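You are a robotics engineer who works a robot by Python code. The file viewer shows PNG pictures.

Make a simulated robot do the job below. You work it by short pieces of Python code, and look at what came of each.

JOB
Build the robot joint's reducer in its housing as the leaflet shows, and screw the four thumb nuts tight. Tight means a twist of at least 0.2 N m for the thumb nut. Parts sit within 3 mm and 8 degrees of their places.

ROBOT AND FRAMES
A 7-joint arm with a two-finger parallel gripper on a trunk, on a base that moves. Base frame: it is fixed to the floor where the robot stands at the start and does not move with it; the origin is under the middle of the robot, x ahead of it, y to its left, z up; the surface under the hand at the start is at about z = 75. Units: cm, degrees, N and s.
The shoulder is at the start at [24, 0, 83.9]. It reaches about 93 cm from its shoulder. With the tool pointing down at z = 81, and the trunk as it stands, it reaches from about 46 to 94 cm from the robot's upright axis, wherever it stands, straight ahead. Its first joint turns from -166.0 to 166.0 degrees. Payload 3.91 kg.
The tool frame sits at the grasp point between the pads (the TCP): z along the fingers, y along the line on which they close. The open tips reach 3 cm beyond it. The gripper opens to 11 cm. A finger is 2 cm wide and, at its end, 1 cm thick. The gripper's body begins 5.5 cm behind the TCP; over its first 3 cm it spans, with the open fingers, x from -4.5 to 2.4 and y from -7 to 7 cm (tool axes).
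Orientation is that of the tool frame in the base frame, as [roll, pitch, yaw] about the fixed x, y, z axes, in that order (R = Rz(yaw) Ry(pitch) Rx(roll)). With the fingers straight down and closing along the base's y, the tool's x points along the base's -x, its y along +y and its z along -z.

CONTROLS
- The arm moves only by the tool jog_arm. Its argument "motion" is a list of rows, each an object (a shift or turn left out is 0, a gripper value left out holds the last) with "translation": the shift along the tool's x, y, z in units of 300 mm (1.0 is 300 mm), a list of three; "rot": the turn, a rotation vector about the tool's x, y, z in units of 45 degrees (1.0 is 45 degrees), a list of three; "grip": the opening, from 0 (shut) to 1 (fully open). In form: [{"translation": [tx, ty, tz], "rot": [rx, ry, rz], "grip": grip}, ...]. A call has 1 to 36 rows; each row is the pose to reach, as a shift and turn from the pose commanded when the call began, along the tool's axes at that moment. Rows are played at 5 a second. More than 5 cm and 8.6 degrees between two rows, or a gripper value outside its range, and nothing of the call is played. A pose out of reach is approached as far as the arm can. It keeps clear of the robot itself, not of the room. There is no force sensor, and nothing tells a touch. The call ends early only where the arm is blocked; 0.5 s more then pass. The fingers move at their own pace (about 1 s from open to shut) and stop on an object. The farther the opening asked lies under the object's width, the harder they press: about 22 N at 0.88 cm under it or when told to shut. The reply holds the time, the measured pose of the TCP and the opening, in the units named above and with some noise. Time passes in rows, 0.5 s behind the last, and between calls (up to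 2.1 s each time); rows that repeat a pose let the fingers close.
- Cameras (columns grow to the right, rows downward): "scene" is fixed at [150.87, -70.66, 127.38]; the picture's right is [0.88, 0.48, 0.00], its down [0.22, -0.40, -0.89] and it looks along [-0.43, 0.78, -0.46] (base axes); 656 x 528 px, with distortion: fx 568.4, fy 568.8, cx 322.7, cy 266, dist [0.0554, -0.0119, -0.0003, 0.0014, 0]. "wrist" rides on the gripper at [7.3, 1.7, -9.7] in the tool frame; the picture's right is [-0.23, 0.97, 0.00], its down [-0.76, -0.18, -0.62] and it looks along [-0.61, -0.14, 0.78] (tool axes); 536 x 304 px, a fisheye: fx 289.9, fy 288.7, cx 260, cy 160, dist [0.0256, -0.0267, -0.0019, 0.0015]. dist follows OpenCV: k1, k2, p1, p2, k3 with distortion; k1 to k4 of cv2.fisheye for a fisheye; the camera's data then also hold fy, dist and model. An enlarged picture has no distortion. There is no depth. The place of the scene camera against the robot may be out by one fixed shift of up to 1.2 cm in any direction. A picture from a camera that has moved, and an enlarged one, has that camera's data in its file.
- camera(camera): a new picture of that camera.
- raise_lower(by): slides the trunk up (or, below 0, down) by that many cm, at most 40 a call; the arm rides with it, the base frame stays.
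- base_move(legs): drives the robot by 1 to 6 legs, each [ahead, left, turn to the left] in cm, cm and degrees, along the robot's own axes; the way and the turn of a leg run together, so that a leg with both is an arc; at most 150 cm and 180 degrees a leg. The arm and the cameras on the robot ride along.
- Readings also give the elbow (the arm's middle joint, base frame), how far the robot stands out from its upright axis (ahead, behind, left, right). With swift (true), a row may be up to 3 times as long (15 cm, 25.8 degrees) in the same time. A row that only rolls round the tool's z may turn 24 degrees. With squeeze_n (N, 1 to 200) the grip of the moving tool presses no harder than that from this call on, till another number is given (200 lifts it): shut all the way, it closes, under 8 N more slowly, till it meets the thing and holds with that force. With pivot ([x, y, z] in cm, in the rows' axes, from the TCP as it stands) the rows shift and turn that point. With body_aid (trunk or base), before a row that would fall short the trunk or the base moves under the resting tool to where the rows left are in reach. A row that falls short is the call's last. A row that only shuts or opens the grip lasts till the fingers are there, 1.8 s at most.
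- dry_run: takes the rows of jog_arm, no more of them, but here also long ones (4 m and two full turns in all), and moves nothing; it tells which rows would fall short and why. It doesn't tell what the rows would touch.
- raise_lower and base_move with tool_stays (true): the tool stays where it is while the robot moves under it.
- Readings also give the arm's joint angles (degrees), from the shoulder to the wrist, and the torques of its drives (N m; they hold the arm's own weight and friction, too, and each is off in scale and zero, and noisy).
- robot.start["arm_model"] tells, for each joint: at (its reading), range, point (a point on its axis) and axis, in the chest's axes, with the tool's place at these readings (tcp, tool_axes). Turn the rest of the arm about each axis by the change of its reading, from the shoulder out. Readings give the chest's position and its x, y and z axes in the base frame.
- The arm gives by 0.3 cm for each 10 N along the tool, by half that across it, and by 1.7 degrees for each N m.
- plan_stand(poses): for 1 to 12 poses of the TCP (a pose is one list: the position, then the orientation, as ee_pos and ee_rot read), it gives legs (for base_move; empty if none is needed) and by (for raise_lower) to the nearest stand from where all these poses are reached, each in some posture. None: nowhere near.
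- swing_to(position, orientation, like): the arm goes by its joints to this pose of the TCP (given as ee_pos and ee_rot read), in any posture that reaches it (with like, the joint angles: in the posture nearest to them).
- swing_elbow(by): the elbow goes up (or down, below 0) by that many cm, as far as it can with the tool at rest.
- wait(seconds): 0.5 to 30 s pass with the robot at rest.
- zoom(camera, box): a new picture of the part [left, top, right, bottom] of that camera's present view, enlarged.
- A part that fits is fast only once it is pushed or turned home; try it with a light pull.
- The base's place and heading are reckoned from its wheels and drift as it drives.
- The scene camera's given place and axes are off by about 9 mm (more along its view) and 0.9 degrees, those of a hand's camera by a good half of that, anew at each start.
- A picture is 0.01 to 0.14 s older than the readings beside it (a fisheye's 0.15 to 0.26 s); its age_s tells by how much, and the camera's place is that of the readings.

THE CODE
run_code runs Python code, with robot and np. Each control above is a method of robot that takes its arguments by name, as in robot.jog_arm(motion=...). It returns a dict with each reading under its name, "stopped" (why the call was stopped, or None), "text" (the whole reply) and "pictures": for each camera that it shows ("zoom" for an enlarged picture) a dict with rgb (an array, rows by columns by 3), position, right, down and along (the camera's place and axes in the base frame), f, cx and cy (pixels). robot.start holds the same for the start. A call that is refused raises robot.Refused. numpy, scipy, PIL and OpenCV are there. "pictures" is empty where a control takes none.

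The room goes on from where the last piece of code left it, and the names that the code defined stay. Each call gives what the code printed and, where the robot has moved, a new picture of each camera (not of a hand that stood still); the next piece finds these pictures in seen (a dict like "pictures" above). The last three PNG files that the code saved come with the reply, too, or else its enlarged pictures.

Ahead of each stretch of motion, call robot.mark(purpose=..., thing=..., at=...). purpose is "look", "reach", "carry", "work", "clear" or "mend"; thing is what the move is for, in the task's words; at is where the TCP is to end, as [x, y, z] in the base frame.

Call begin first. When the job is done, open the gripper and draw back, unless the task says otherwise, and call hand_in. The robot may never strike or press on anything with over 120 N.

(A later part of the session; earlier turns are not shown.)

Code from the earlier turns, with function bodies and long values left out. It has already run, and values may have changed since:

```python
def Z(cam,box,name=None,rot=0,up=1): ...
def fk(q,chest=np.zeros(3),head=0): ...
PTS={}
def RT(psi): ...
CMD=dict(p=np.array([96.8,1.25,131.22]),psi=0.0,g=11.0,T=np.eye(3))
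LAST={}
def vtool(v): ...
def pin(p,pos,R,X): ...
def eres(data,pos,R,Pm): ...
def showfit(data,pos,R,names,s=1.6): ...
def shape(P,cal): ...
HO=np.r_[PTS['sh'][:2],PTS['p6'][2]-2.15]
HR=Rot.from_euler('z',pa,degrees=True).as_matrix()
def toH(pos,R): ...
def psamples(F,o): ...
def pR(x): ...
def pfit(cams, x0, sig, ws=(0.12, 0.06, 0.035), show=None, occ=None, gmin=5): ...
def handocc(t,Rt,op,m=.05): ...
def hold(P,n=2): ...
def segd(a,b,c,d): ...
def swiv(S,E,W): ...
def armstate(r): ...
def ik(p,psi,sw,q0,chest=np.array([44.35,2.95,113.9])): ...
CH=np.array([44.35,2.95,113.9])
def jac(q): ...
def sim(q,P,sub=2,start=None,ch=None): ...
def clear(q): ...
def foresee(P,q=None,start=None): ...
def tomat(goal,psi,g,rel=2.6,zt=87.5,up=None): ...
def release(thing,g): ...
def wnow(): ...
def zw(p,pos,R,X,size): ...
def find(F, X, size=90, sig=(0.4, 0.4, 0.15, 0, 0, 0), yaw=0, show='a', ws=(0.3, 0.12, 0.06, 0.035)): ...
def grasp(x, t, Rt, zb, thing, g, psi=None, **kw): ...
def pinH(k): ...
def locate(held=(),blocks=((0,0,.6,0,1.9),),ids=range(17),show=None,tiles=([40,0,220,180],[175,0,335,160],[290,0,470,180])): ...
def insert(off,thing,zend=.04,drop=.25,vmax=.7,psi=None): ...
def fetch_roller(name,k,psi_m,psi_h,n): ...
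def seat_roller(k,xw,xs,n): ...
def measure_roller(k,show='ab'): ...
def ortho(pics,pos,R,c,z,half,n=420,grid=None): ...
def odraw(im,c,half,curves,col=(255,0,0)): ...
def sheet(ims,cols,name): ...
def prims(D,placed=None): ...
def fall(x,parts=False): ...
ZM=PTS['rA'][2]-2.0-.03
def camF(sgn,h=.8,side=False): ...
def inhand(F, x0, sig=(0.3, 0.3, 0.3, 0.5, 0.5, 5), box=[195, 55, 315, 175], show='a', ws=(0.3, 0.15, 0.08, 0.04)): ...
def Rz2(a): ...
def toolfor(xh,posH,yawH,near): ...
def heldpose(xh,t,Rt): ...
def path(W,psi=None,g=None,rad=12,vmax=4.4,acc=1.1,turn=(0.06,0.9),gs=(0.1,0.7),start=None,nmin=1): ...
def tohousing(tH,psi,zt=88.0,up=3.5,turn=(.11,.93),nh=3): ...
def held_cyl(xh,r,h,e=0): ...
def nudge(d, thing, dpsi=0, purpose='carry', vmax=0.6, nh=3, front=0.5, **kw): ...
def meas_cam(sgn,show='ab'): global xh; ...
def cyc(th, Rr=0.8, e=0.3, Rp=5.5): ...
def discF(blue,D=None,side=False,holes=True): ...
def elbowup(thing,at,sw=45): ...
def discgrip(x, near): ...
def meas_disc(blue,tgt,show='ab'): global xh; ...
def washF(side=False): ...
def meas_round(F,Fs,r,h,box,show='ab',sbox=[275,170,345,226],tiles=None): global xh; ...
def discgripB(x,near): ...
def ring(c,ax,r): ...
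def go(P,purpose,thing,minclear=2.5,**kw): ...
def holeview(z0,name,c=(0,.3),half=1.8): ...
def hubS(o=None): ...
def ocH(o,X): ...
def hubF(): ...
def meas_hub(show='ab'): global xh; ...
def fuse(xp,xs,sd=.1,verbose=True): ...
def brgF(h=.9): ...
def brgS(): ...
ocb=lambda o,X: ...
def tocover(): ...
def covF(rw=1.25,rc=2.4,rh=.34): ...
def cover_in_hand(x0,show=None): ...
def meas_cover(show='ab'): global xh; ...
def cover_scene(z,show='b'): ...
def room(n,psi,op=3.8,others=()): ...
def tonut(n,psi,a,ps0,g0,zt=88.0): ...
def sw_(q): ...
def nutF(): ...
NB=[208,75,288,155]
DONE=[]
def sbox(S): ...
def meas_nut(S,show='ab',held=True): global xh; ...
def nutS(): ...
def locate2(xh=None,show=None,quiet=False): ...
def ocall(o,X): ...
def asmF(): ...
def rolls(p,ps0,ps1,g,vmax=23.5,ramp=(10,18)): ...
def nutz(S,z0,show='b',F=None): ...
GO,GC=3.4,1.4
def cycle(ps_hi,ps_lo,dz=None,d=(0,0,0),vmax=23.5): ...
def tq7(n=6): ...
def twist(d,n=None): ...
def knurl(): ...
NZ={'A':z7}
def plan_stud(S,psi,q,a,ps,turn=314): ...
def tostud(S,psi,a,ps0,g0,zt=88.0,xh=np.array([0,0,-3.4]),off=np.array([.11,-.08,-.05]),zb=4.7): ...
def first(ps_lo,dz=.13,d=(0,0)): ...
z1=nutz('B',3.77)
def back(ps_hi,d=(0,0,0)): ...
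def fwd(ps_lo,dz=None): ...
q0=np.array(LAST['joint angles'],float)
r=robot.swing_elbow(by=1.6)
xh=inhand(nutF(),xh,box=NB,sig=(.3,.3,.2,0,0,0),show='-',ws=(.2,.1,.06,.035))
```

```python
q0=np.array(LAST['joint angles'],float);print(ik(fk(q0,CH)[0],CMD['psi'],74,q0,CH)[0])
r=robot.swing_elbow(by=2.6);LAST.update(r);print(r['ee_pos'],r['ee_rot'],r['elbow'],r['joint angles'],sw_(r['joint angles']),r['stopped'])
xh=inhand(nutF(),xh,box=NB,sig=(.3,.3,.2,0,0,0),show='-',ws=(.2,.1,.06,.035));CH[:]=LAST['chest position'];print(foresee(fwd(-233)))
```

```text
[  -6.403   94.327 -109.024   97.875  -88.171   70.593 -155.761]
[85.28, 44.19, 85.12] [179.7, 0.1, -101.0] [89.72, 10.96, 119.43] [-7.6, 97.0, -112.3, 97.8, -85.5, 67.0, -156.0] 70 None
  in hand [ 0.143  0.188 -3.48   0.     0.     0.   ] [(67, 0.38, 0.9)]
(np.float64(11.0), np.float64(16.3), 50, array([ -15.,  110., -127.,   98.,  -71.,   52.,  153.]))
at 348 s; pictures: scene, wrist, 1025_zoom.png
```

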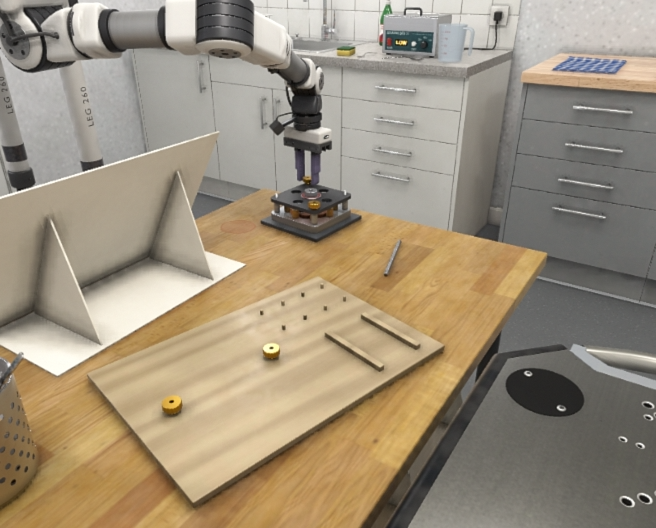

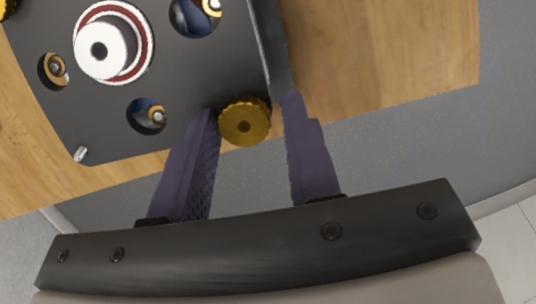

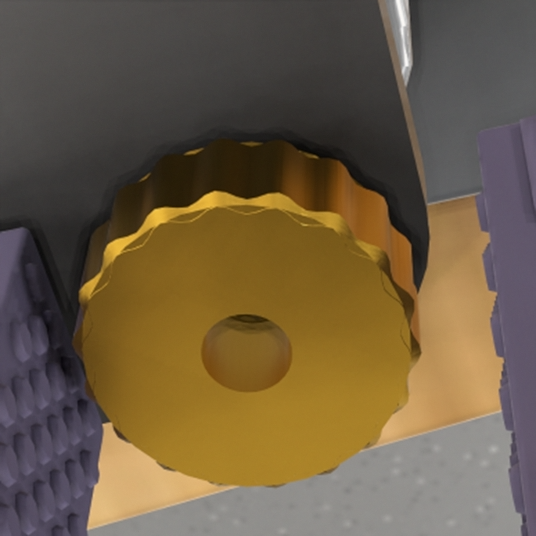

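```python
def fwd(ps_lo,dz=None,dw=np.zeros(3)):
    p=CMD['p']+dw;ps=CMD['psi'];p2=p-[0,0,(ps-ps_lo)/3600 if dz is None else dz]
    return ([(p,ps,CMD['g'])] if np.any(dw) else [])+[(p,ps,GC),(p2,ps-8,GC)]+rolls(p2,ps-8,ps_lo,GC,ramp=(17,))
dw=Rz2(CMD['psi']+180)@np.r_[xh[:2]*.7,-.04];print(dw)
go(hold(fwd(-234,dw=dw),1),'work','thumb nut',minclear=5)
z2=nutz('B',z1-.087);xh=inhand(nutF(),np.array([0,0,-3.45,0,0,0]),box=NB,sig=(.3,.3,.2,0,0,0),show='-',ws=(.2,.1,.06,.035))
```

```text
[ 0.11  -0.123 -0.04 ]
t 352.2 rows 18 stopped None cmd [85.266 43.978 85.049] -234.0 ee [85.43, 43.96, 84.93] [179.9, -0.3, -54.1] open 2.41
   q [-13.2, 108.1, -123.8, 98.0, -73.6, 55.7, 154.7] elbow [87.46, 13.56, 125.23] tq [-0.21, 17.5, 8.61, -2.34, 0.0, -0.61, 0.13] chest [44.34, 2.97, 115.83]
   clear 15.6 foreseen (np.float64(11.0), np.float64(16.2), 50)
nut bottom 3.674 gap 0.119 [0.012 0.002] [(44, 0.2, 1.0)]
  in hand [-0.043 -0.002 -3.407  0.     0.     0.   ] [(57, 0.36, 0.95)]
at 352 s; pictures: scene, wrist, b.png
```

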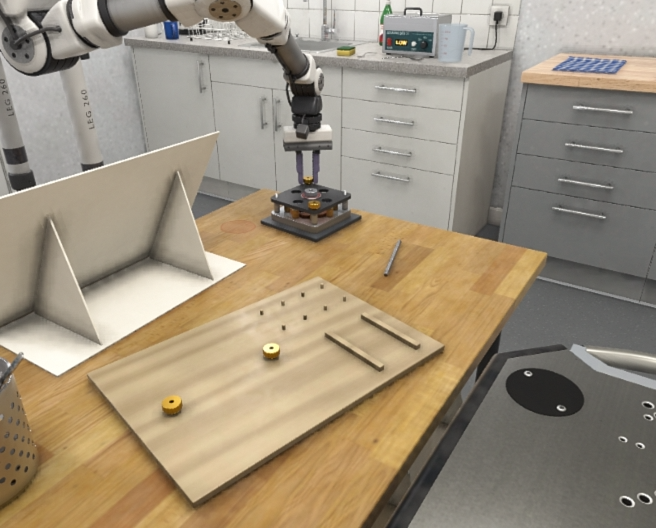

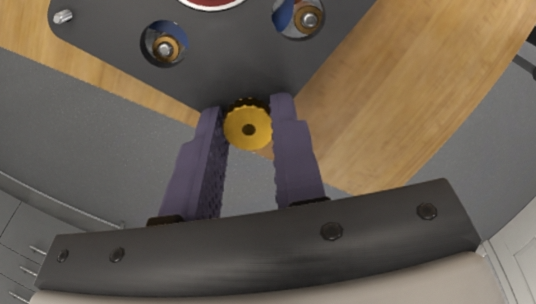

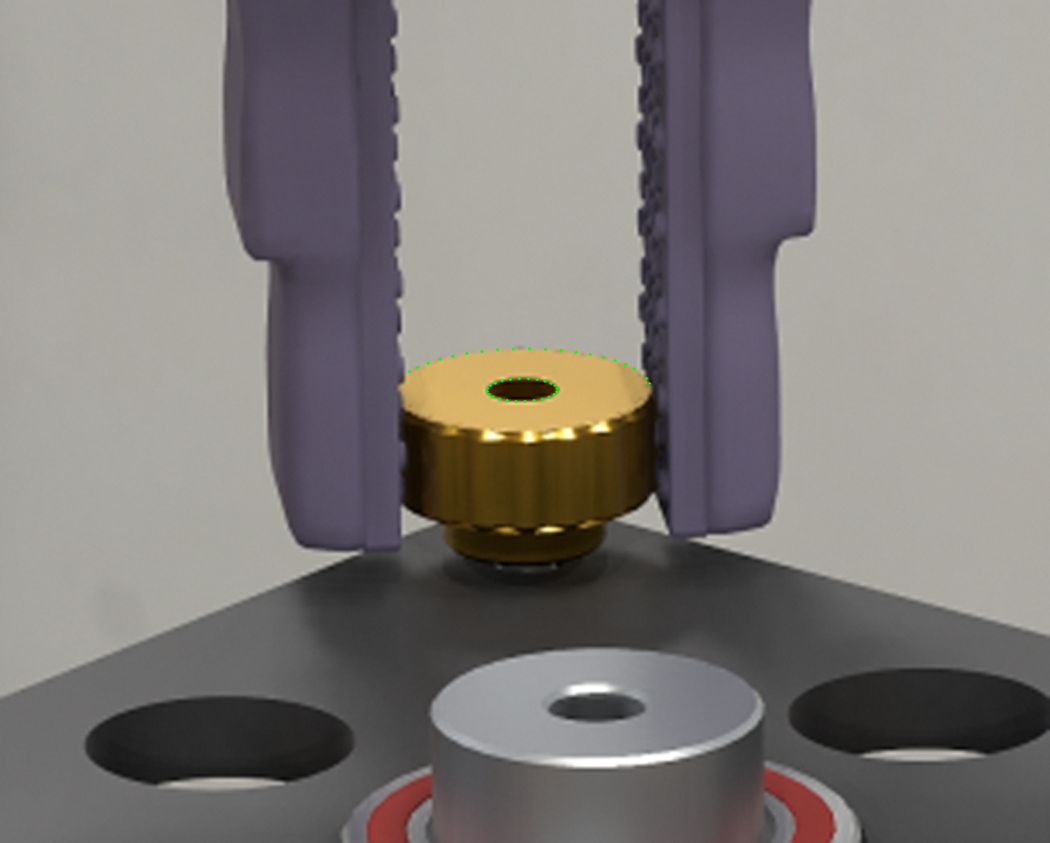

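```python
z=z2
for i in range(2):
    go(hold(cycle(79,-234,d=(-.02,.03,0) if i==0 else (0,0,0)),1),'work','thumb nut',minclear=5)
    zn_=nutz('B',z-.087);xh=inhand(nutF(),xh,box=NB,sig=(.3,.3,.2,0,0,0),show='-',ws=(.2,.1,.06,.035))
    assert abs(z-zn_-.087)<.015 and np.hypot(*xh[:2])<.2 and -3.65<xh[2]<-3.25;z=zn_
```

```text
t 360.4 rows 33 stopped None cmd [85.252 44.011 84.962] -234.0 ee [85.42, 44.04, 85.04] [-180.0, 0.1, -54.1] open 2.45
   q [-11.9, 105.8, -121.8, 97.9, -76.3, 57.3, 155.4] elbow [88.12, 13.09, 124.16] tq [1.12, 17.71, 7.4, -1.3, -0.11, -0.15, 0.11] chest [44.22, 2.91, 116.08]
   clear 14.1 foreseen (np.float64(10.2), np.float64(14.6), 56)
nut bottom 3.587 gap 0.032 [0.015 0.001] [(44, 0.19, 1.0)]
  in hand [ 0.009  0.004 -3.393  0.     0.     0.   ] [(61, 0.34, 0.98)]
t 368.3 rows 33 stopped None cmd [85.252 44.011 84.876] -234.0 ee [85.41, 44.1, 84.8] [-180.0, -0.1, -54.3] open 2.43
   q [-11.9, 105.6, -121.6, 97.9, -76.6, 57.5, 155.8] elbow [88.2, 12.93, 123.91] tq [0.62, 18.2, 7.46, -3.34, -0.39, -0.39, 0.08] chest [44.28, 3.01, 116.07]
   clear 14.2 foreseen (np.float64(10.1), np.float64(13.8), 58)
nut bottom 3.501 gap -0.054 [0.016 0.001] [(45, 0.16, 0.98)]
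  in hand [-0.007  0.    -3.375  0.     0.     0.   ] [(59, 0.4, 0.98)]
at 368 s; pictures: scene, wrist, b.png
```

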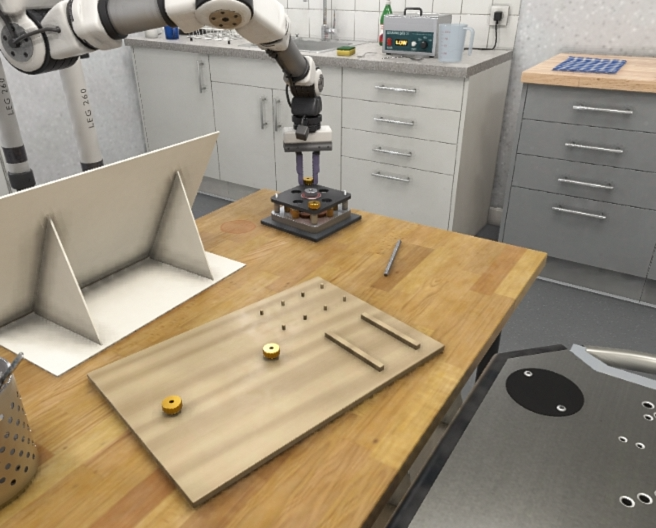

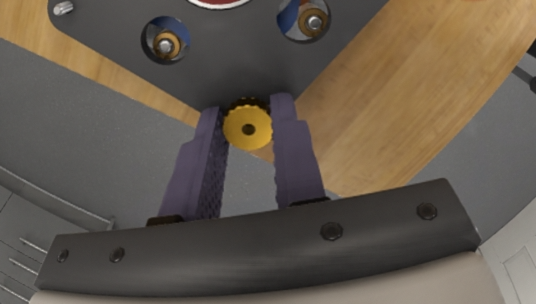

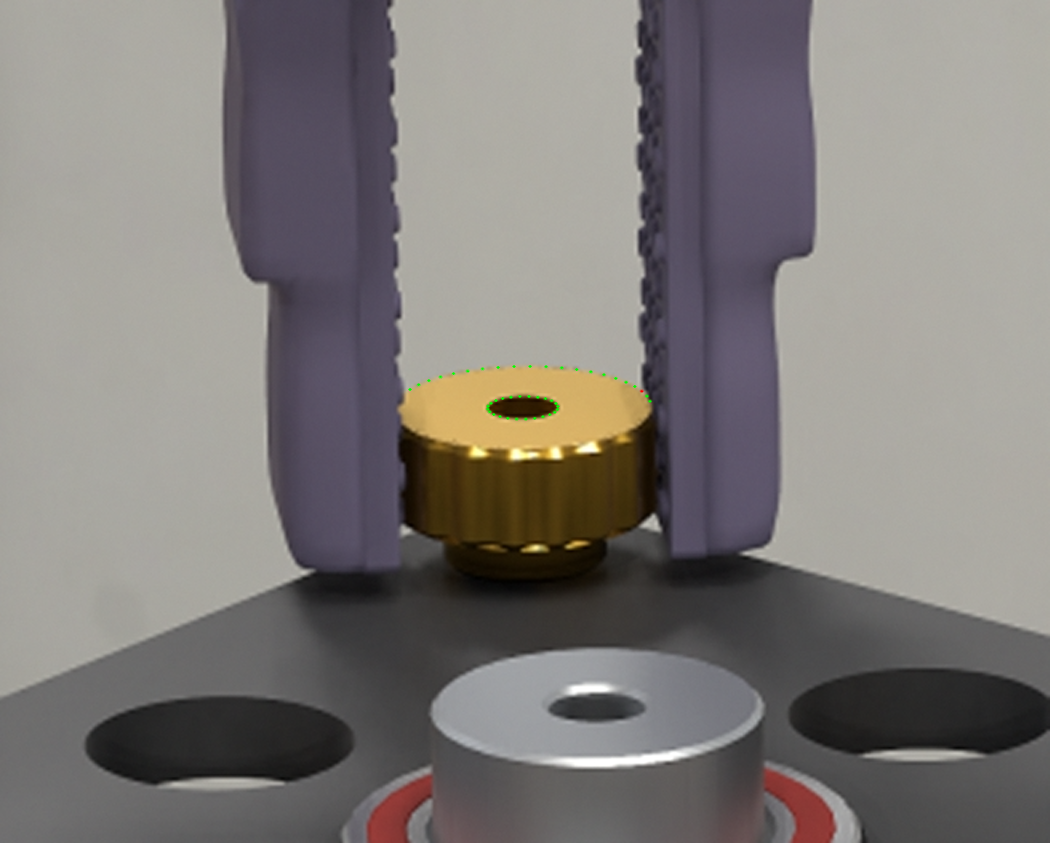

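```python
def knurl2():
    global xh
    import io,contextlib
    with contextlib.redirect_stdout(io.StringIO()): xh=inhand(nutF(),xh,box=NB,sig=(.3,.3,.2,0,0,0),show='-',ws=(.15,.1,.06,.035))
    return knurl()[0]
def tighten(ps_min,step=15):
    k0=knurl2();slip=[]
    while CMD['psi']-step>=ps_min-.1:
        tq=twist(step);k=knurl2();s=(k-k0+2.5)%20-2.5;k0=k;slip.append(s);print('    slip',round(s,1),'of',step,xh[:3])
        if len(slip)>=3 and sum(slip[-3:])>2.3*step or len(slip)>=2 and sum(slip[-2:])>1.8*step: return True
    return False
go(cycle(79,-129,dz=.04),'work','thumb nut',minclear=5)
print('tight',tighten(-234));z=nutz('B',3.45)
```

```text
t 375.6 rows 28 stopped None cmd [85.252 44.011 84.836] -129.0 ee [85.42, 44.11, 84.8] [-179.8, 0.1, 51.1] open 2.43
   q [-9.0, 101.6, -116.0, 98.1, -80.8, 62.9, 51.0] elbow [89.02, 11.56, 121.04] tq [0.8, 17.99, 7.91, -2.67, -0.26, -0.24, 0.17] chest [44.3, 3.07, 115.48]
   clear 12.7 foreseen (np.float64(10.1), np.float64(12.0), 65)
psi -144.0 yaw read 36.4 q7 65.8 tq [1.23, 17.13, 8.57, -1.77, 0.08, -0.12, 0.29] open 2.43
    slip 0.9 of 15 [-0.018  0.003 -3.423]
psi -159.0 yaw read 21.4 q7 80.6 tq [0.44, 17.05, 7.41, -1.04, 0.2, -0.13, 0.29] open 2.43
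    slip 1.0 of 15 [-0.018 -0.005 -3.404]
psi -174.0 yaw read 6.6 q7 95.3 tq [0.67, 17.04, 7.28, -1.4, 0.27, -0.06, 0.36] open 2.43
    slip 0.9 of 15 [-0.031 -0.    -3.42 ]
psi -189.0 yaw read -8.6 q7 110.3 tq [0.14, 16.85, 7.38, -0.76, 0.27, -0.03, 0.12] open 2.46
    slip 4.8 of 15 [ 0.032  0.009 -3.428]
psi -204.0 yaw read -23.5 q7 125.2 tq [0.66, 17.28, 7.45, -1.13, 0.15, -0.06, 0.24] open 2.44
    slip -1.6 of 15 [ 0.012  0.003 -3.418]
psi -219.0 yaw read -38.7 q7 140.1 tq [0.69, 16.91, 7.63, -1.97, 0.04, 0.1, 0.22] open 2.46
    slip 16.1 of 15 [ 0.061  0.004 -3.444]
psi -234.0 yaw read -54.1 q7 155.2 tq [0.95, 18.31, 7.93, -1.89, 0.18, 0.0, 0.06] open 2.43
    slip 10.8 of 15 [ 0.043  0.001 -3.477]
tight False
nut bottom 3.446 gap -0.109 [0.014 0.002] [(45, 0.15, 1.0)]
at 381 s; pictures: scene, wrist, b.png
```

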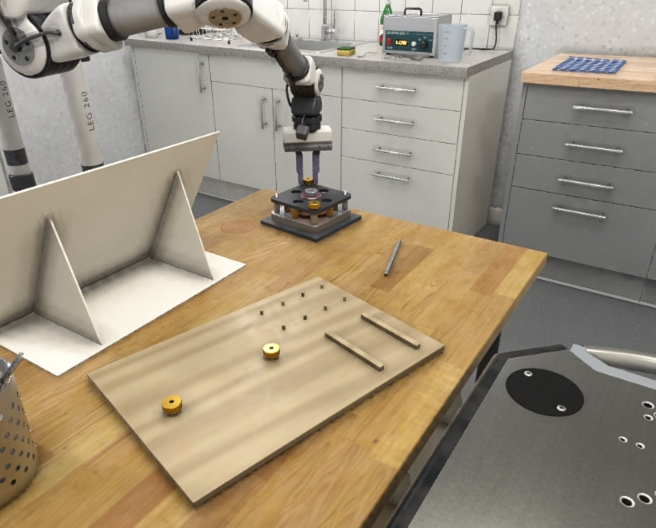

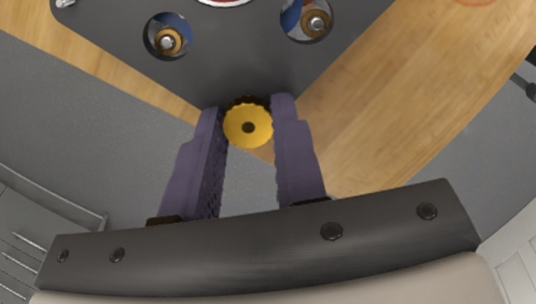

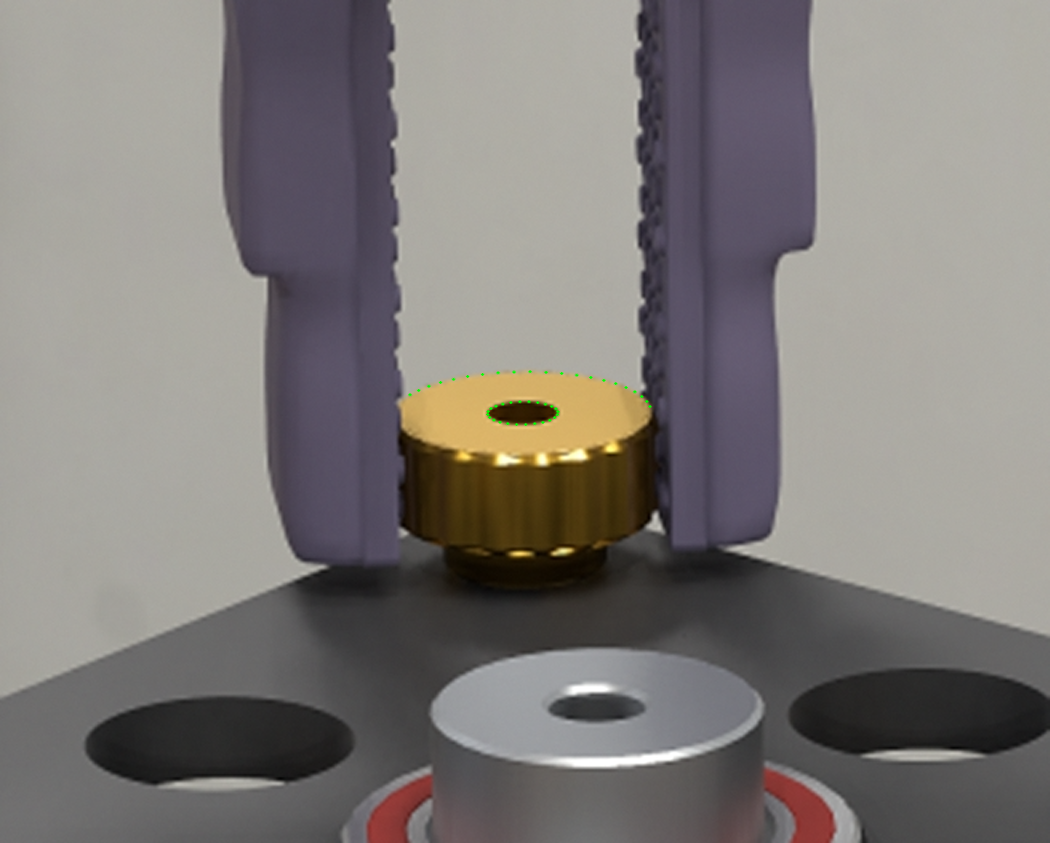

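```python
def tighten(ps_min,step=15):
    k0=knurl2();slip=[]
    while CMD['psi']-step>=ps_min-.1:
        tq=twist(step);k=knurl2();s=(k-k0+.3)%20-.3;k0=k;slip.append(s);print('    slip',round(s,1),'of',step,xh[:3])
        if len(slip)>=2 and sum(slip[-2:])>1.7*step: return True
    return False
DONE.append('B');NZ['B']=z;CH[:]=LAST['chest position']
HI={'C':84,'D':58}
for order in ((('n1','C'),('n4','D')),(('n4','C'),('n1','D')),(('n1','D'),('n4','C')),(('n4','D'),('n1','C'))):
    q=np.array(LAST['joint angles'],float);a,ps=CMD['p'].copy(),CMD['psi'];print(order)
    for n,S in order:
        pn=-85
        P=tonut(n,pn,a,ps,3.8,zt=88.5);P+=[(P[-1][0]-[0,0,2.25],pn,3.8)];f=foresee(P,q,(a,ps));q=sim(q,P,start=(a,ps))[-1];a,ps=P[-1][:2];print(' ',n,len(P),f[0],f[2])
        P=tostud(S,HI[S],a,ps,1.5);f=foresee(P,q,(a,ps));q=sim(q,P,start=(a,ps))[-1];a,ps=P[-1][:2];print('  ',S,len(P),f[0],f[2],f[3][6])
        a=a-[0,0,1];P=rolls(a,ps,ps-313,1.5);f=foresee(P,q,(a,ps));q=sim(q,P,start=(a,ps))[-1];a,ps=P[-1][:2];print('   turn',f[0],f[2],f[3][6])
```

```text
(('n1', 'C'), ('n4', 'D'))
  n1 27 3.6 67
   C 29 3.9 76 -156.0
   turn 2.6 91 155.0
  n4 26 2.0 84
   D 25 2.3 86 -152.0
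   turn 3.1 95 160.0
(('n4', 'C'), ('n1', 'D'))
  n4 27 6.2 68
   C 29 6.4 75 -156.0
   turn 3.2 89 155.0
  n1 26 1.0 82
   D 25 1.4 86 -152.0
   turn 3.5 94 160.0
(('n1', 'D'), ('n4', 'C'))
  n1 27 3.6 67
   D 25 4.0 77 -152.0
   turn 8.5 63 159.0
  n4 30 5.6 72
   C 29 5.8 78 -157.0
   turn 3.0 92 155.0
(('n4', 'D'), ('n1', 'C'))
  n4 27 6.2 68
   D 25 6.4 77 -152.0
   turn 8.7 62 159.0
  n1 30 3.6 70
   C 29 3.9 78 -157.0
   turn 2.9 93 155.0
at 381 s; pictures: none, as the robot has not moved
```

```python
release('thumb nut',3.8)
a=CMD['p'].copy();goal=np.r_[PTS['n1'][:2],ZM+1.55+1.0+3]
P=hold(path([np.r_[a[:2],89.3],[101,19,88.8],np.r_[goal[:2],86.5],goal],psi=-85,g=3.8,rad=[2.0,12,3.2],turn=(.1,.9)),2);print(len(P),[((HR.T@(r[0]-HO)).round(1).tolist(),round(r[1])) for r in P[:9]])
go(P,'reach','thumb nut')
x,t,Rt,st=find(nutF(),np.r_[PTS['n1'][:2],ZM],size=80,sig=(.4,.4,.1,0,0,0),ws=(.3,.12,.06,.035),show='a')
Z('scene',[265,170,355,242],'b',0,1.6);
```

```text
26 [([-5.7, 5.6, 7.5], -234), ([-5.7, 5.6, 9.1], -234), ([-5.0, 4.8, 11.3], -230), ([-2.5, 2.1, 11.3], -223), ([0.4, -1.0, 11.3], -215), ([3.3, -4.1, 11.2], -207), ([6.1, -7.2, 11.1], -200), ([8.9, -10.4, 11.0], -192), ([11.4, -13.8, 10.9], -184)]
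t 387.9 rows 26 stopped None cmd [105.907 -28.508  81.619] -85.0 ee [106.01, -28.5, 81.68] [-179.9, -0.1, 94.6] open 3.83
   q [65.0, 92.7, -114.7, 73.3, -79.7, 67.4, -89.1] elbow [72.47, -28.15, 115.68] tq [0.9, 19.94, 7.97, -1.31, -0.02, -0.09, 0.13] chest [44.31, 2.84, 115.23]
   clear 4.9 foreseen (np.float64(5.0), np.float64(5.0), 68)
  found [106.121 -28.429  76.044   0.      0.      0.   ] [(60, 0.26, 0.93)] vs map [ 0.215  0.079 -0.025] tool [105.985 -28.501  81.678] tool-cmd [0.079 0.007 0.059]
at 388 s; pictures: scene, wrist, a.png, b.png
```

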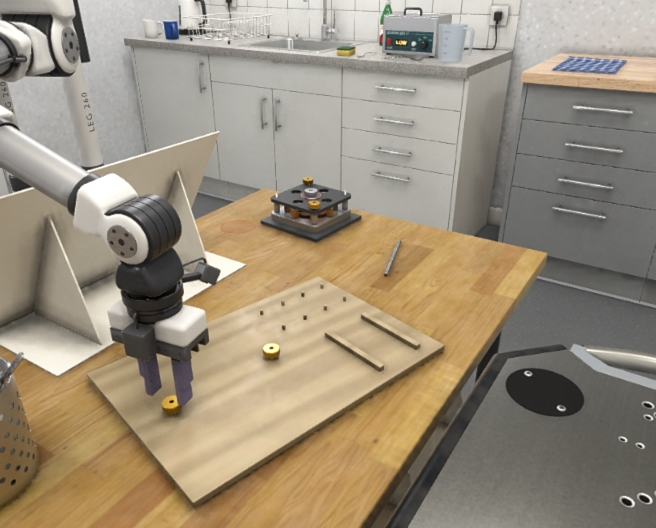

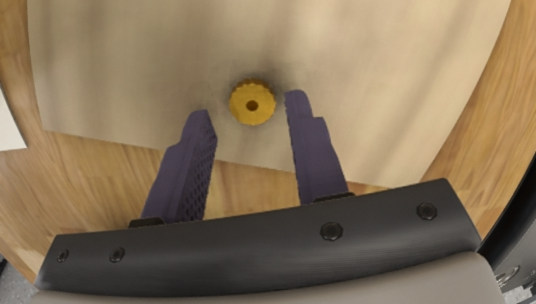

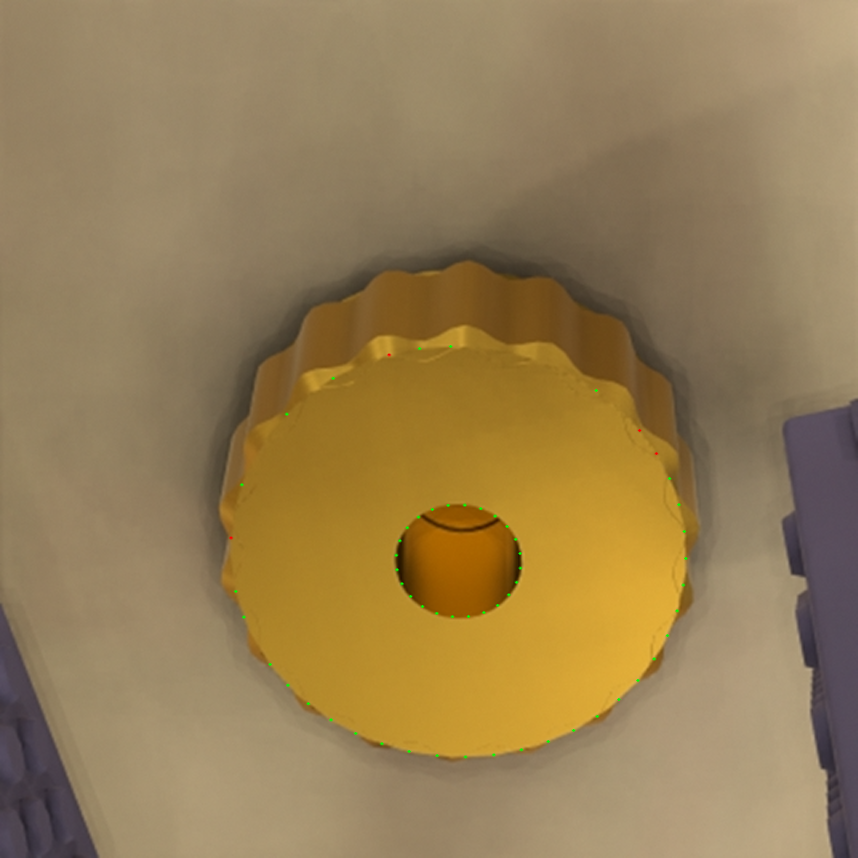

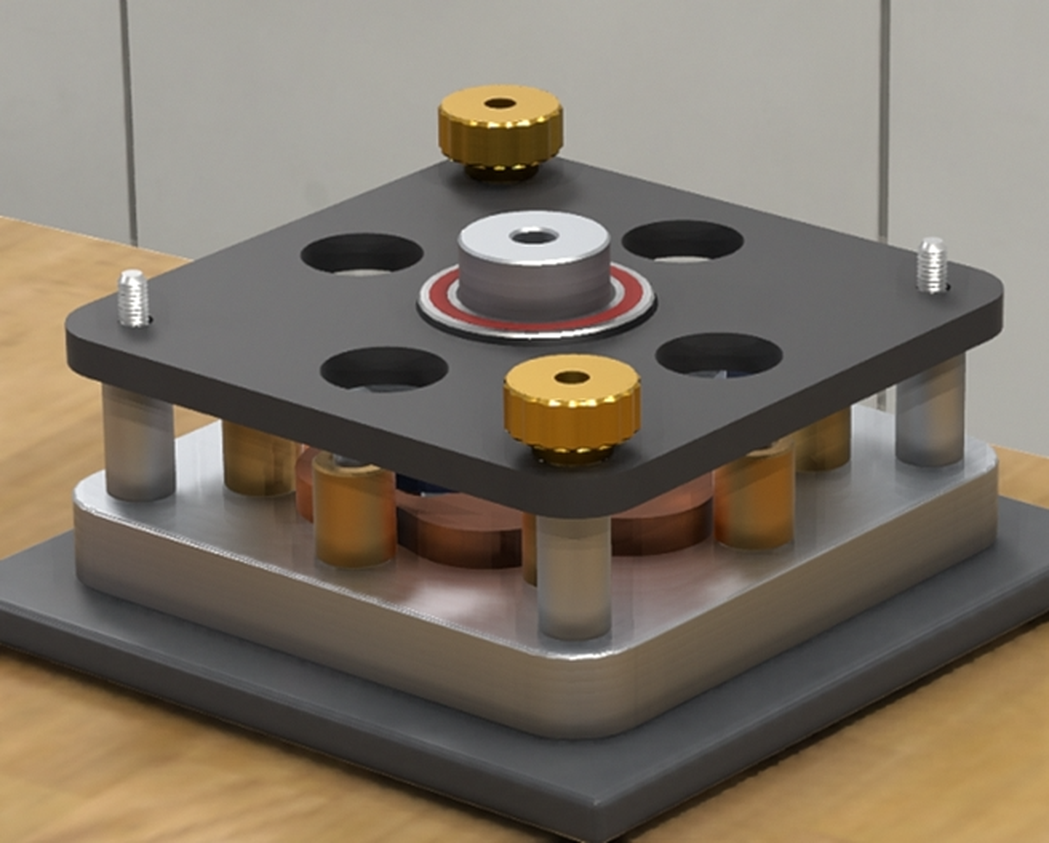

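```python
grasp(x,t,Rt,3.42,'thumb nut',GC)
xh=inhand(nutF(),np.array([0,0,-3.4,0,0,0.]),box=NB,sig=(.3,.3,.1,0,0,0),show='-',ws=(.2,.1,.06,.035))
assert 2.3<LAST['opening']<2.6 and np.hypot(*xh[:2])<.2
P=tostud('D',61,CMD['p'].copy(),CMD['psi'],CMD['g'],xh=xh,zb=4.85,off=np.array([.17,-.05,-.1]));print([(HR.T@(r[0]-HO)).round(1).tolist() for r in P[-12:-3]])
go(P,'carry','thumb nut')
f=meas_nut('D')
```

```text
t 389.8 rows 6 stopped None cmd [106.045 -28.437  79.406] -85.0 ee [106.12, -28.25, 79.44] [-179.9, 0.1, 94.8] open 2.43
   q [64.1, 90.6, -115.8, 71.8, -80.8, 65.9, -89.4] elbow [72.8, -28.18, 114.02] tq [0.38, 19.65, 7.82, -0.96, 0.04, -0.07, 0.02] chest [44.32, 2.83, 115.23]
   clear 3.3 foreseen (np.float64(3.3), np.float64(3.3), 68)
  in hand [-0.115 -0.001 -3.268  0.     0.     0.   ] [(60, 0.42, 0.93)]
[[14.4, -17.0, 10.0], [12.9, -13.0, 10.2], [11.3, -8.9, 10.3], [9.7, -4.9, 10.4], [8.0, -0.8, 10.5], [6.6, 2.7, 10.6], [5.5, 5.1, 10.3], [5.4, 5.5, 8.8], [5.4, 5.5, 8.2]]
t 395.3 rows 25 stopped None cmd [96.174 41.904 86.089] 61.0 ee [96.24, 41.75, 85.96] [179.9, 0.0, -119.1] open 2.43
   q [-1.5, 91.7, -104.7, 84.9, -86.8, 75.4, -155.1] elbow [89.97, 7.25, 115.48] tq [1.02, 18.15, 8.78, -0.2, 0.0, 0.02, 0.04] chest [44.32, 2.83, 115.23]
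   clear 8.2 foreseen (np.float64(3.6), np.float64(8.1), 78)
  in hand [-0.11  -0.011 -3.257  0.     0.     0.   ] [(63, 0.48, 0.81)]
  cover fit 74 of 78 tool in H [5.457 5.426 8.093] [ 179.957    0.071 -108.256] vs readings [-0.09  -0.05  -0.043] vs cmd [ 0.052 -0.093 -0.125]
nut from stud, by wrist [-0.12  -0.061  4.836  0.081  0.018  0.   ]
scene minus wrist [0.025 0.039] [(24, 0.54, 0.83)]
fused, from stud [-0.105 -0.044  4.8  ]
at 395 s; pictures: scene, wrist, a.png, b.png
```

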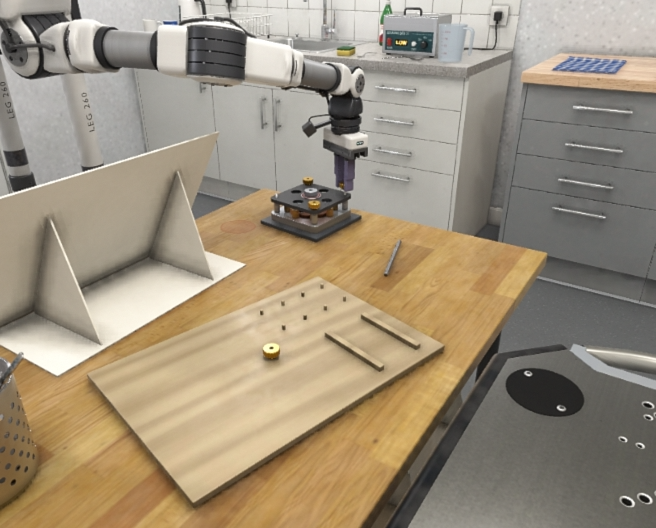

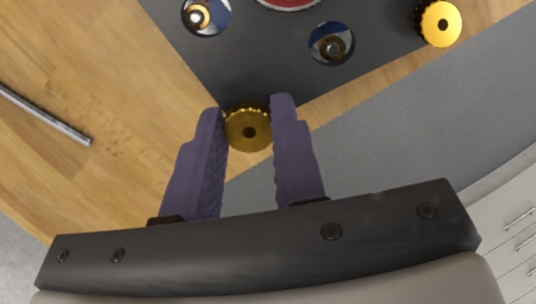

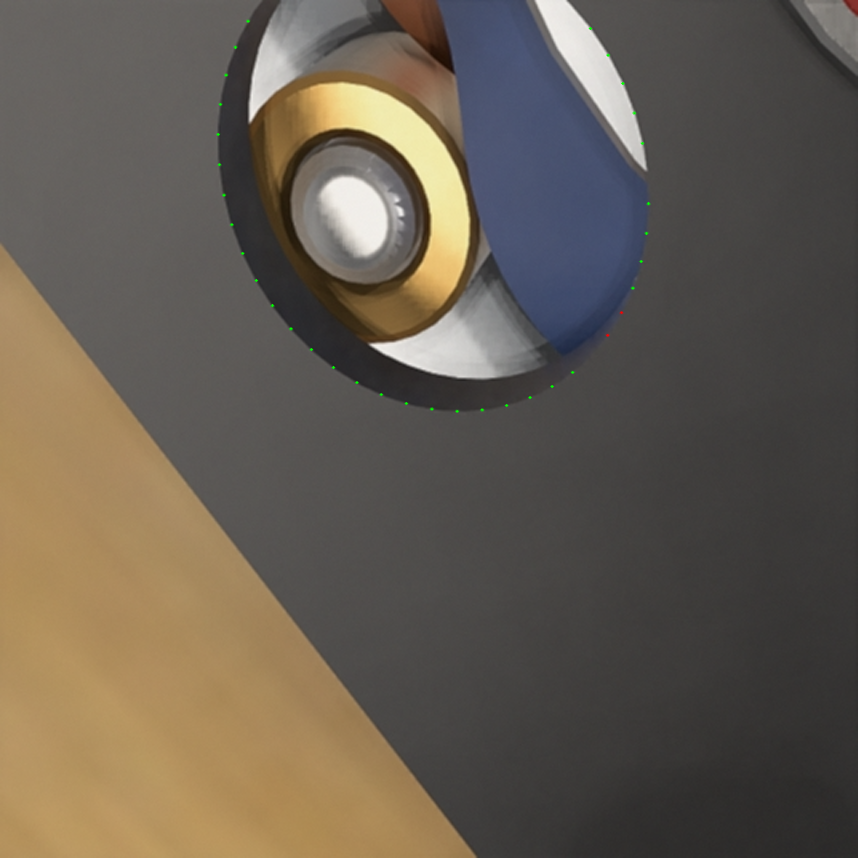

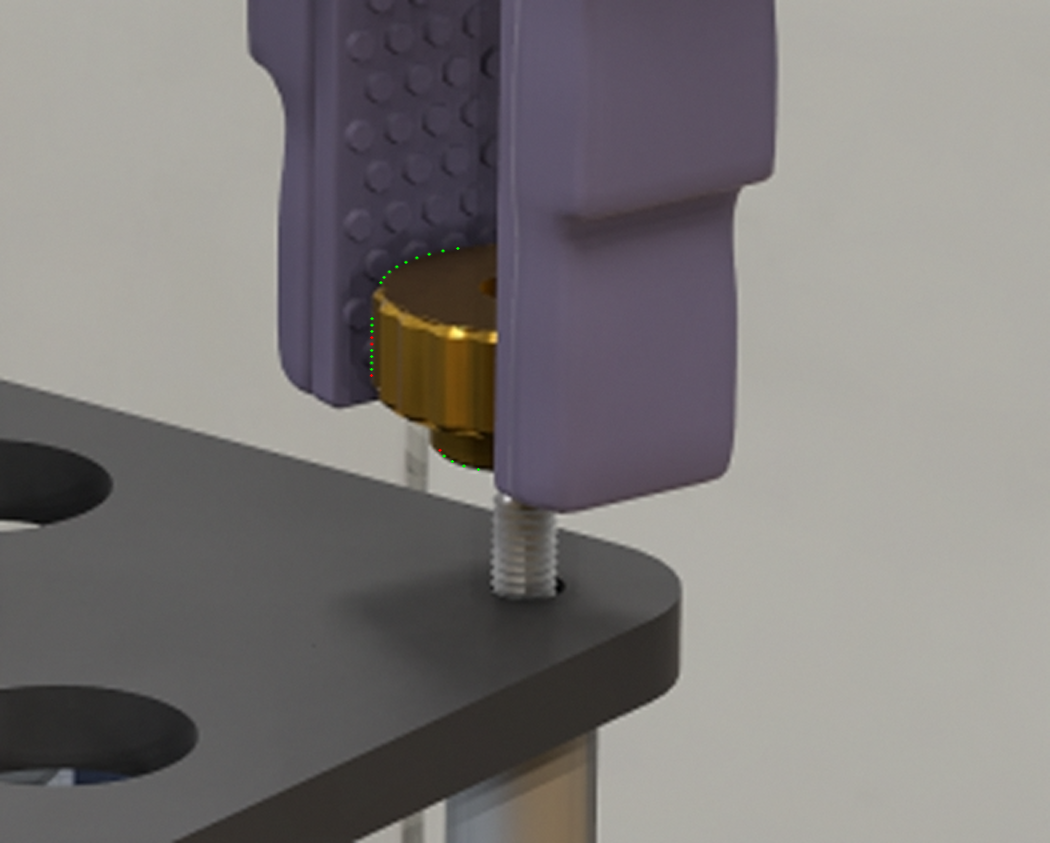

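```python
nudge([-f[0]*.7,-f[1]*.7,-(f[2]-3.84)],'thumb nut',vmax=.17,front=.28)
f=meas_nut('D','-b');z0=nutz('D',3.85,'-')
```

```text
t 397.4 rows 10 stopped None cmd [96.252 41.921 85.129] 61.0 ee [96.36, 41.92, 85.17] [179.9, -0.1, -119.1] open 2.43
   q [-1.8, 90.9, -105.3, 84.2, -87.3, 74.9, -155.4] elbow [90.18, 7.43, 114.74] tq [0.46, 17.86, 9.03, 0.39, 0.08, -0.31, 0.05] chest [44.32, 2.83, 115.23]
   clear 7.7 foreseen (np.float64(7.7), np.float64(7.7), 78)
  in hand [-0.106 -0.008 -3.27   0.     0.     0.   ] [(63, 0.64, 0.75)]
  cover fit 77 of 83 tool in H [5.589 5.44  7.202] [ 179.809   -0.039 -108.392] vs readings [ 0.036 -0.06  -0.016] vs cmd [ 0.106 -0.12  -0.055]
nut from stud, by wrist [ 0.003 -0.055  3.932  0.023  0.194  0.   ]
scene minus wrist [0.017 0.07 ] [(24, 0.42, 0.79)]
fused, from stud [ 0.018 -0.038  3.874]
nut bottom 3.849 gap 0.294 [0.002 0.001] [(17, 0.25, 0.82)]
at 397 s; pictures: scene, wrist, b.png
```

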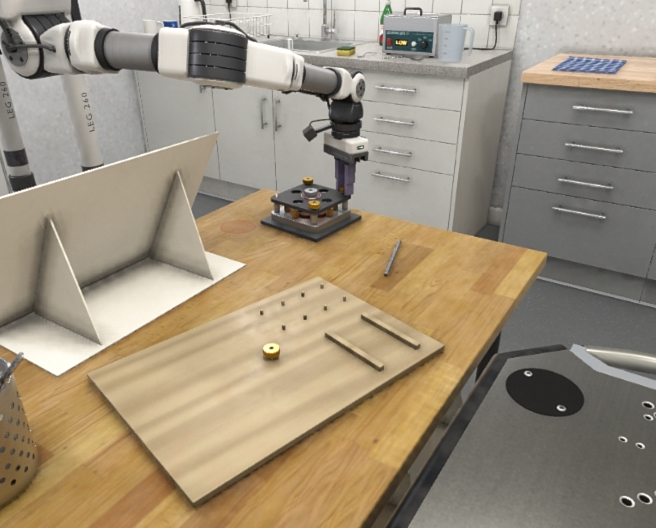

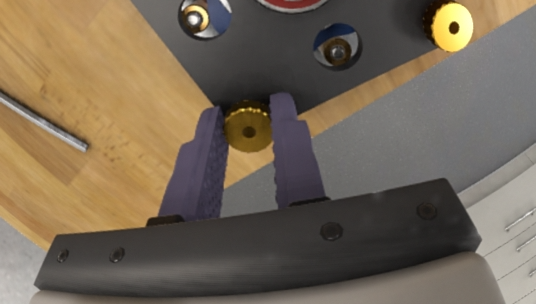

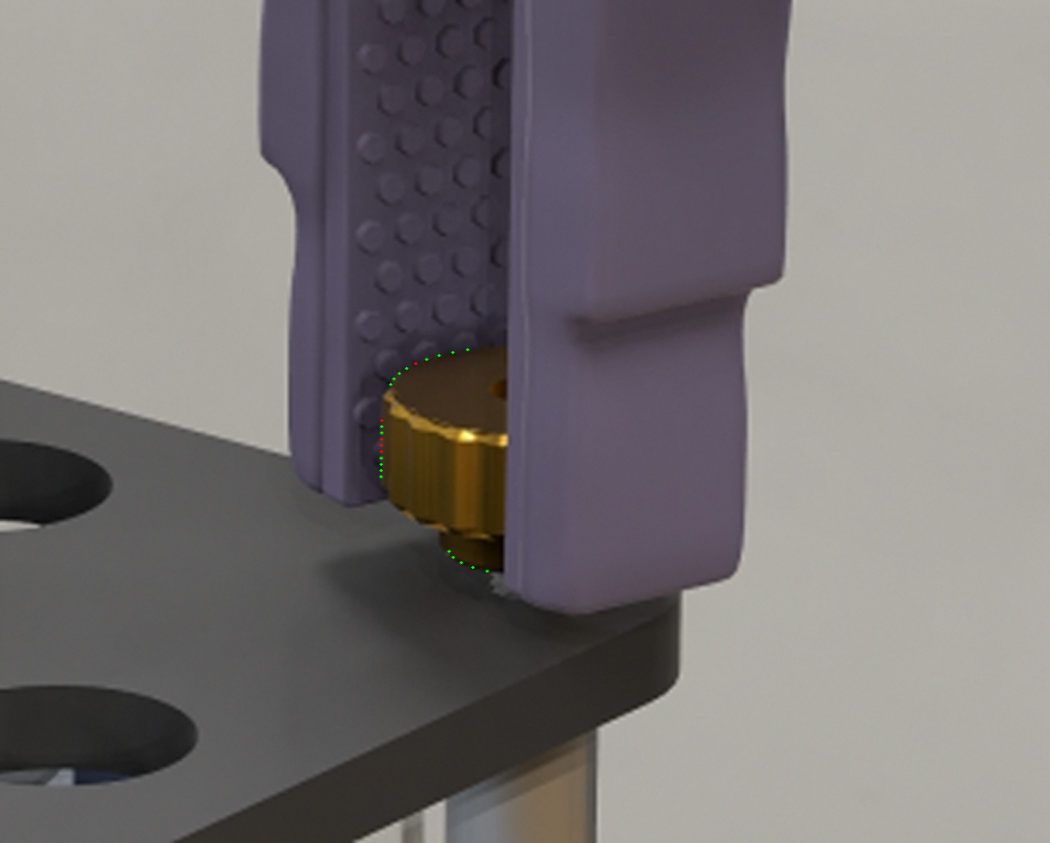

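```python
def first_turn(ps_lo,xh,d=(0,0)):
    piv=np.array([xh[0],-xh[1],0.]);ps0=CMD['psi'];P=hold(first(ps_lo,d=d),1)
    try:
        go(P,'work','thumb nut',minclear=5,pivot=[float(v) for v in piv]);CMD['p']=CMD['p']+RT(ps0)@piv-RT(ps_lo)@piv
    except robot.Refused as e:
        print('refused',e);return None
    return RT(ps_lo)@piv
off=first_turn(-252,xh,d=(0,.01));print(off)
if off is not None:
    z1=nutz('D',3.765);xh=inhand(nutF(),xh,box=NB,sig=(.3,.3,.2,0,0,0),show='-',ws=(.15,.1,.06,.035))
```

```text
t 400.8 rows 16 stopped None cmd [96.254 41.931 84.999] -252.0 ee [96.48, 41.77, 85.02] [179.8, -0.3, -72.4] open 2.43
   q [-4.3, 97.3, -113.3, 83.9, -79.4, 68.1, 156.9] elbow [89.67, 8.83, 118.05] tq [-0.81, 19.04, 9.69, -1.41, 0.15, -0.82, 0.16] chest [44.31, 2.81, 115.23]
   clear 10.7 foreseen (np.float64(7.7), np.float64(10.6), 68)
[-0.04   0.098  0.   ]
nut bottom 3.766 gap 0.211 [0.016 0.001] [(44, 0.2, 0.98)]
  in hand [-0.118 -0.004 -3.295  0.     0.     0.   ] [(60, 0.52, 0.85)]
at 401 s; pictures: scene, wrist, b.png
```

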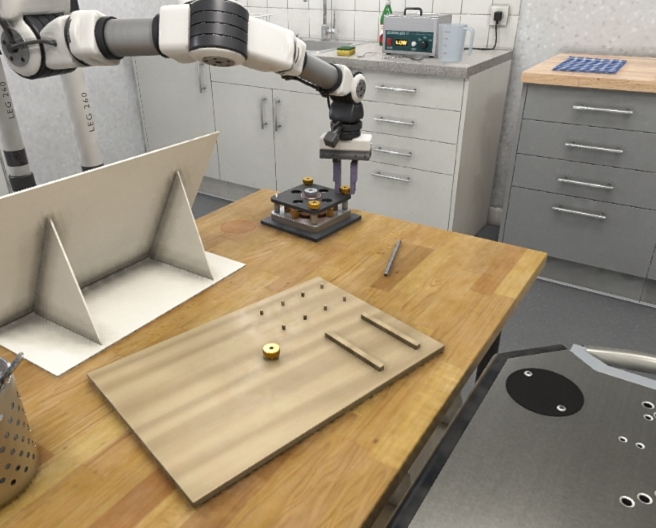

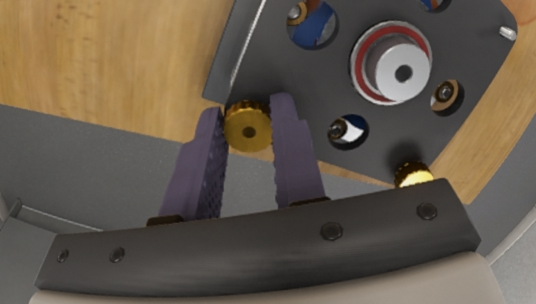

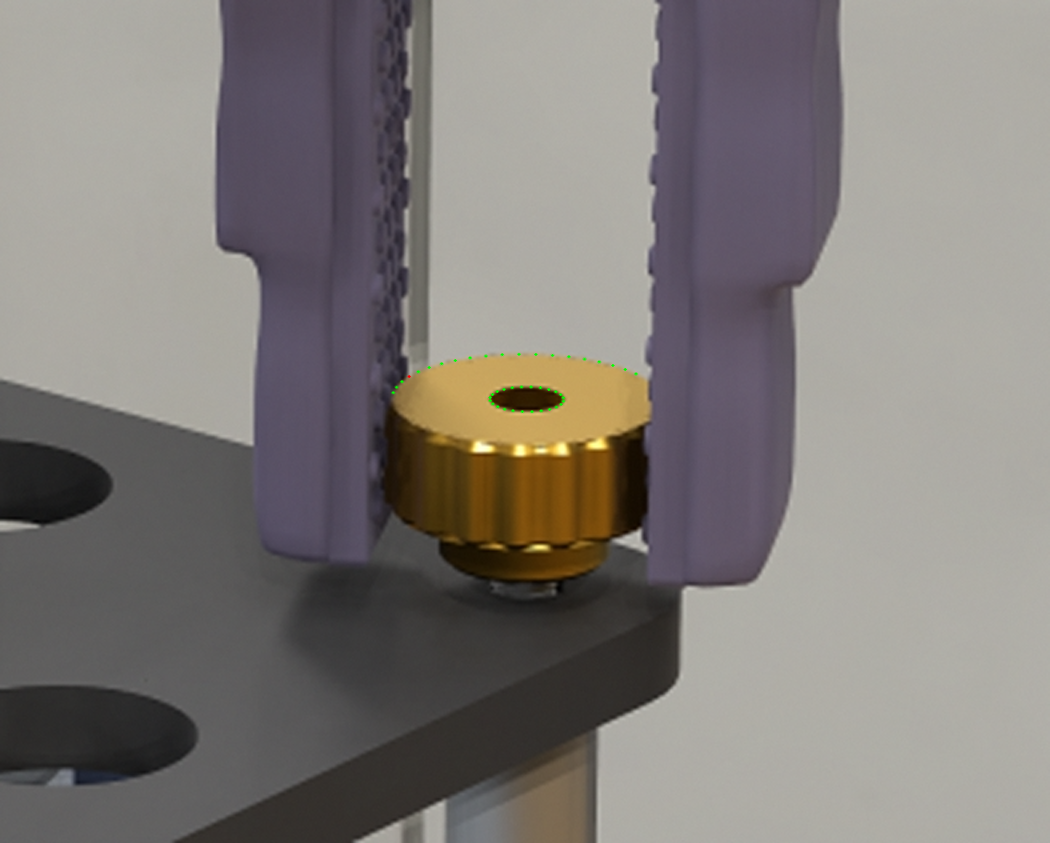

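```python
z=z1;xh=np.array([0,0,-3.38,0,0,0.])
for i in range(3):
    go(hold(cycle(62,-252,d=HR.T@off+[0,0,.05] if i==0 else (0,0,0)),1),'work','thumb nut',minclear=5)
    zn_=nutz('D',z-.087);xh=inhand(nutF(),xh,box=NB,sig=(.3,.3,.2,0,0,0),show='-',ws=(.2,.1,.06,.035))
    assert abs(z-zn_-.087)<.015 and np.hypot(*xh[:2])<.16 and -3.65<xh[2]<-3.22;z=zn_
```

```text
t 408.9 rows 33 stopped None cmd [96.298 42.027 84.961] -252.0 ee [96.4, 42.01, 84.97] [-179.9, 0.2, -72.1] open 2.46
   q [-4.2, 97.0, -113.0, 83.9, -79.8, 68.0, 156.7] elbow [89.78, 8.89, 118.15] tq [0.15, 18.77, 8.2, -1.21, 0.03, -0.11, 0.01] chest [44.32, 2.84, 115.23]
   clear 10.6 foreseen (np.float64(7.6), np.float64(10.4), 69)
nut bottom 3.679 gap 0.124 [0.017 0.001] [(43, 0.16, 0.98)]
  in hand [ 0.06  -0.001 -3.315  0.     0.     0.   ] [(64, 0.48, 0.89)]
t 416.6 rows 33 stopped None cmd [96.298 42.027 84.874] -252.0 ee [96.37, 41.97, 84.92] [179.8, -0.2, -72.4] open 2.42
   q [-4.3, 96.6, -112.8, 83.6, -80.1, 68.6, 157.0] elbow [90.01, 8.64, 117.99] tq [0.19, 20.0, 9.92, -2.18, -0.08, -0.63, 0.04] chest [44.31, 2.82, 115.23]
   clear 10.4 foreseen (np.float64(7.5), np.float64(10.2), 69)
nut bottom 3.592 gap 0.037 [0.018 0.001] [(44, 0.19, 0.95)]
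  in hand [ 0.009 -0.008 -3.213  0.     0.     0.   ] [(63, 0.45, 0.89)]
Traceback (most recent call last):
  File "code154", line 5, in <module>
    assert abs(z-zn_-.087)<.015 and np.hypot(*xh[:2])<.16 and -3.65<xh[2]<-3.22;z=zn_
           ^^^^^^^^^^^^^^^^^^^^^^^^^^^^^^^^^^^^^^^^^^^^^^^^^^^^^^^^^^^^^^^^^^^^
AssertionError
at 417 s; pictures: scene, wrist, b.png
```

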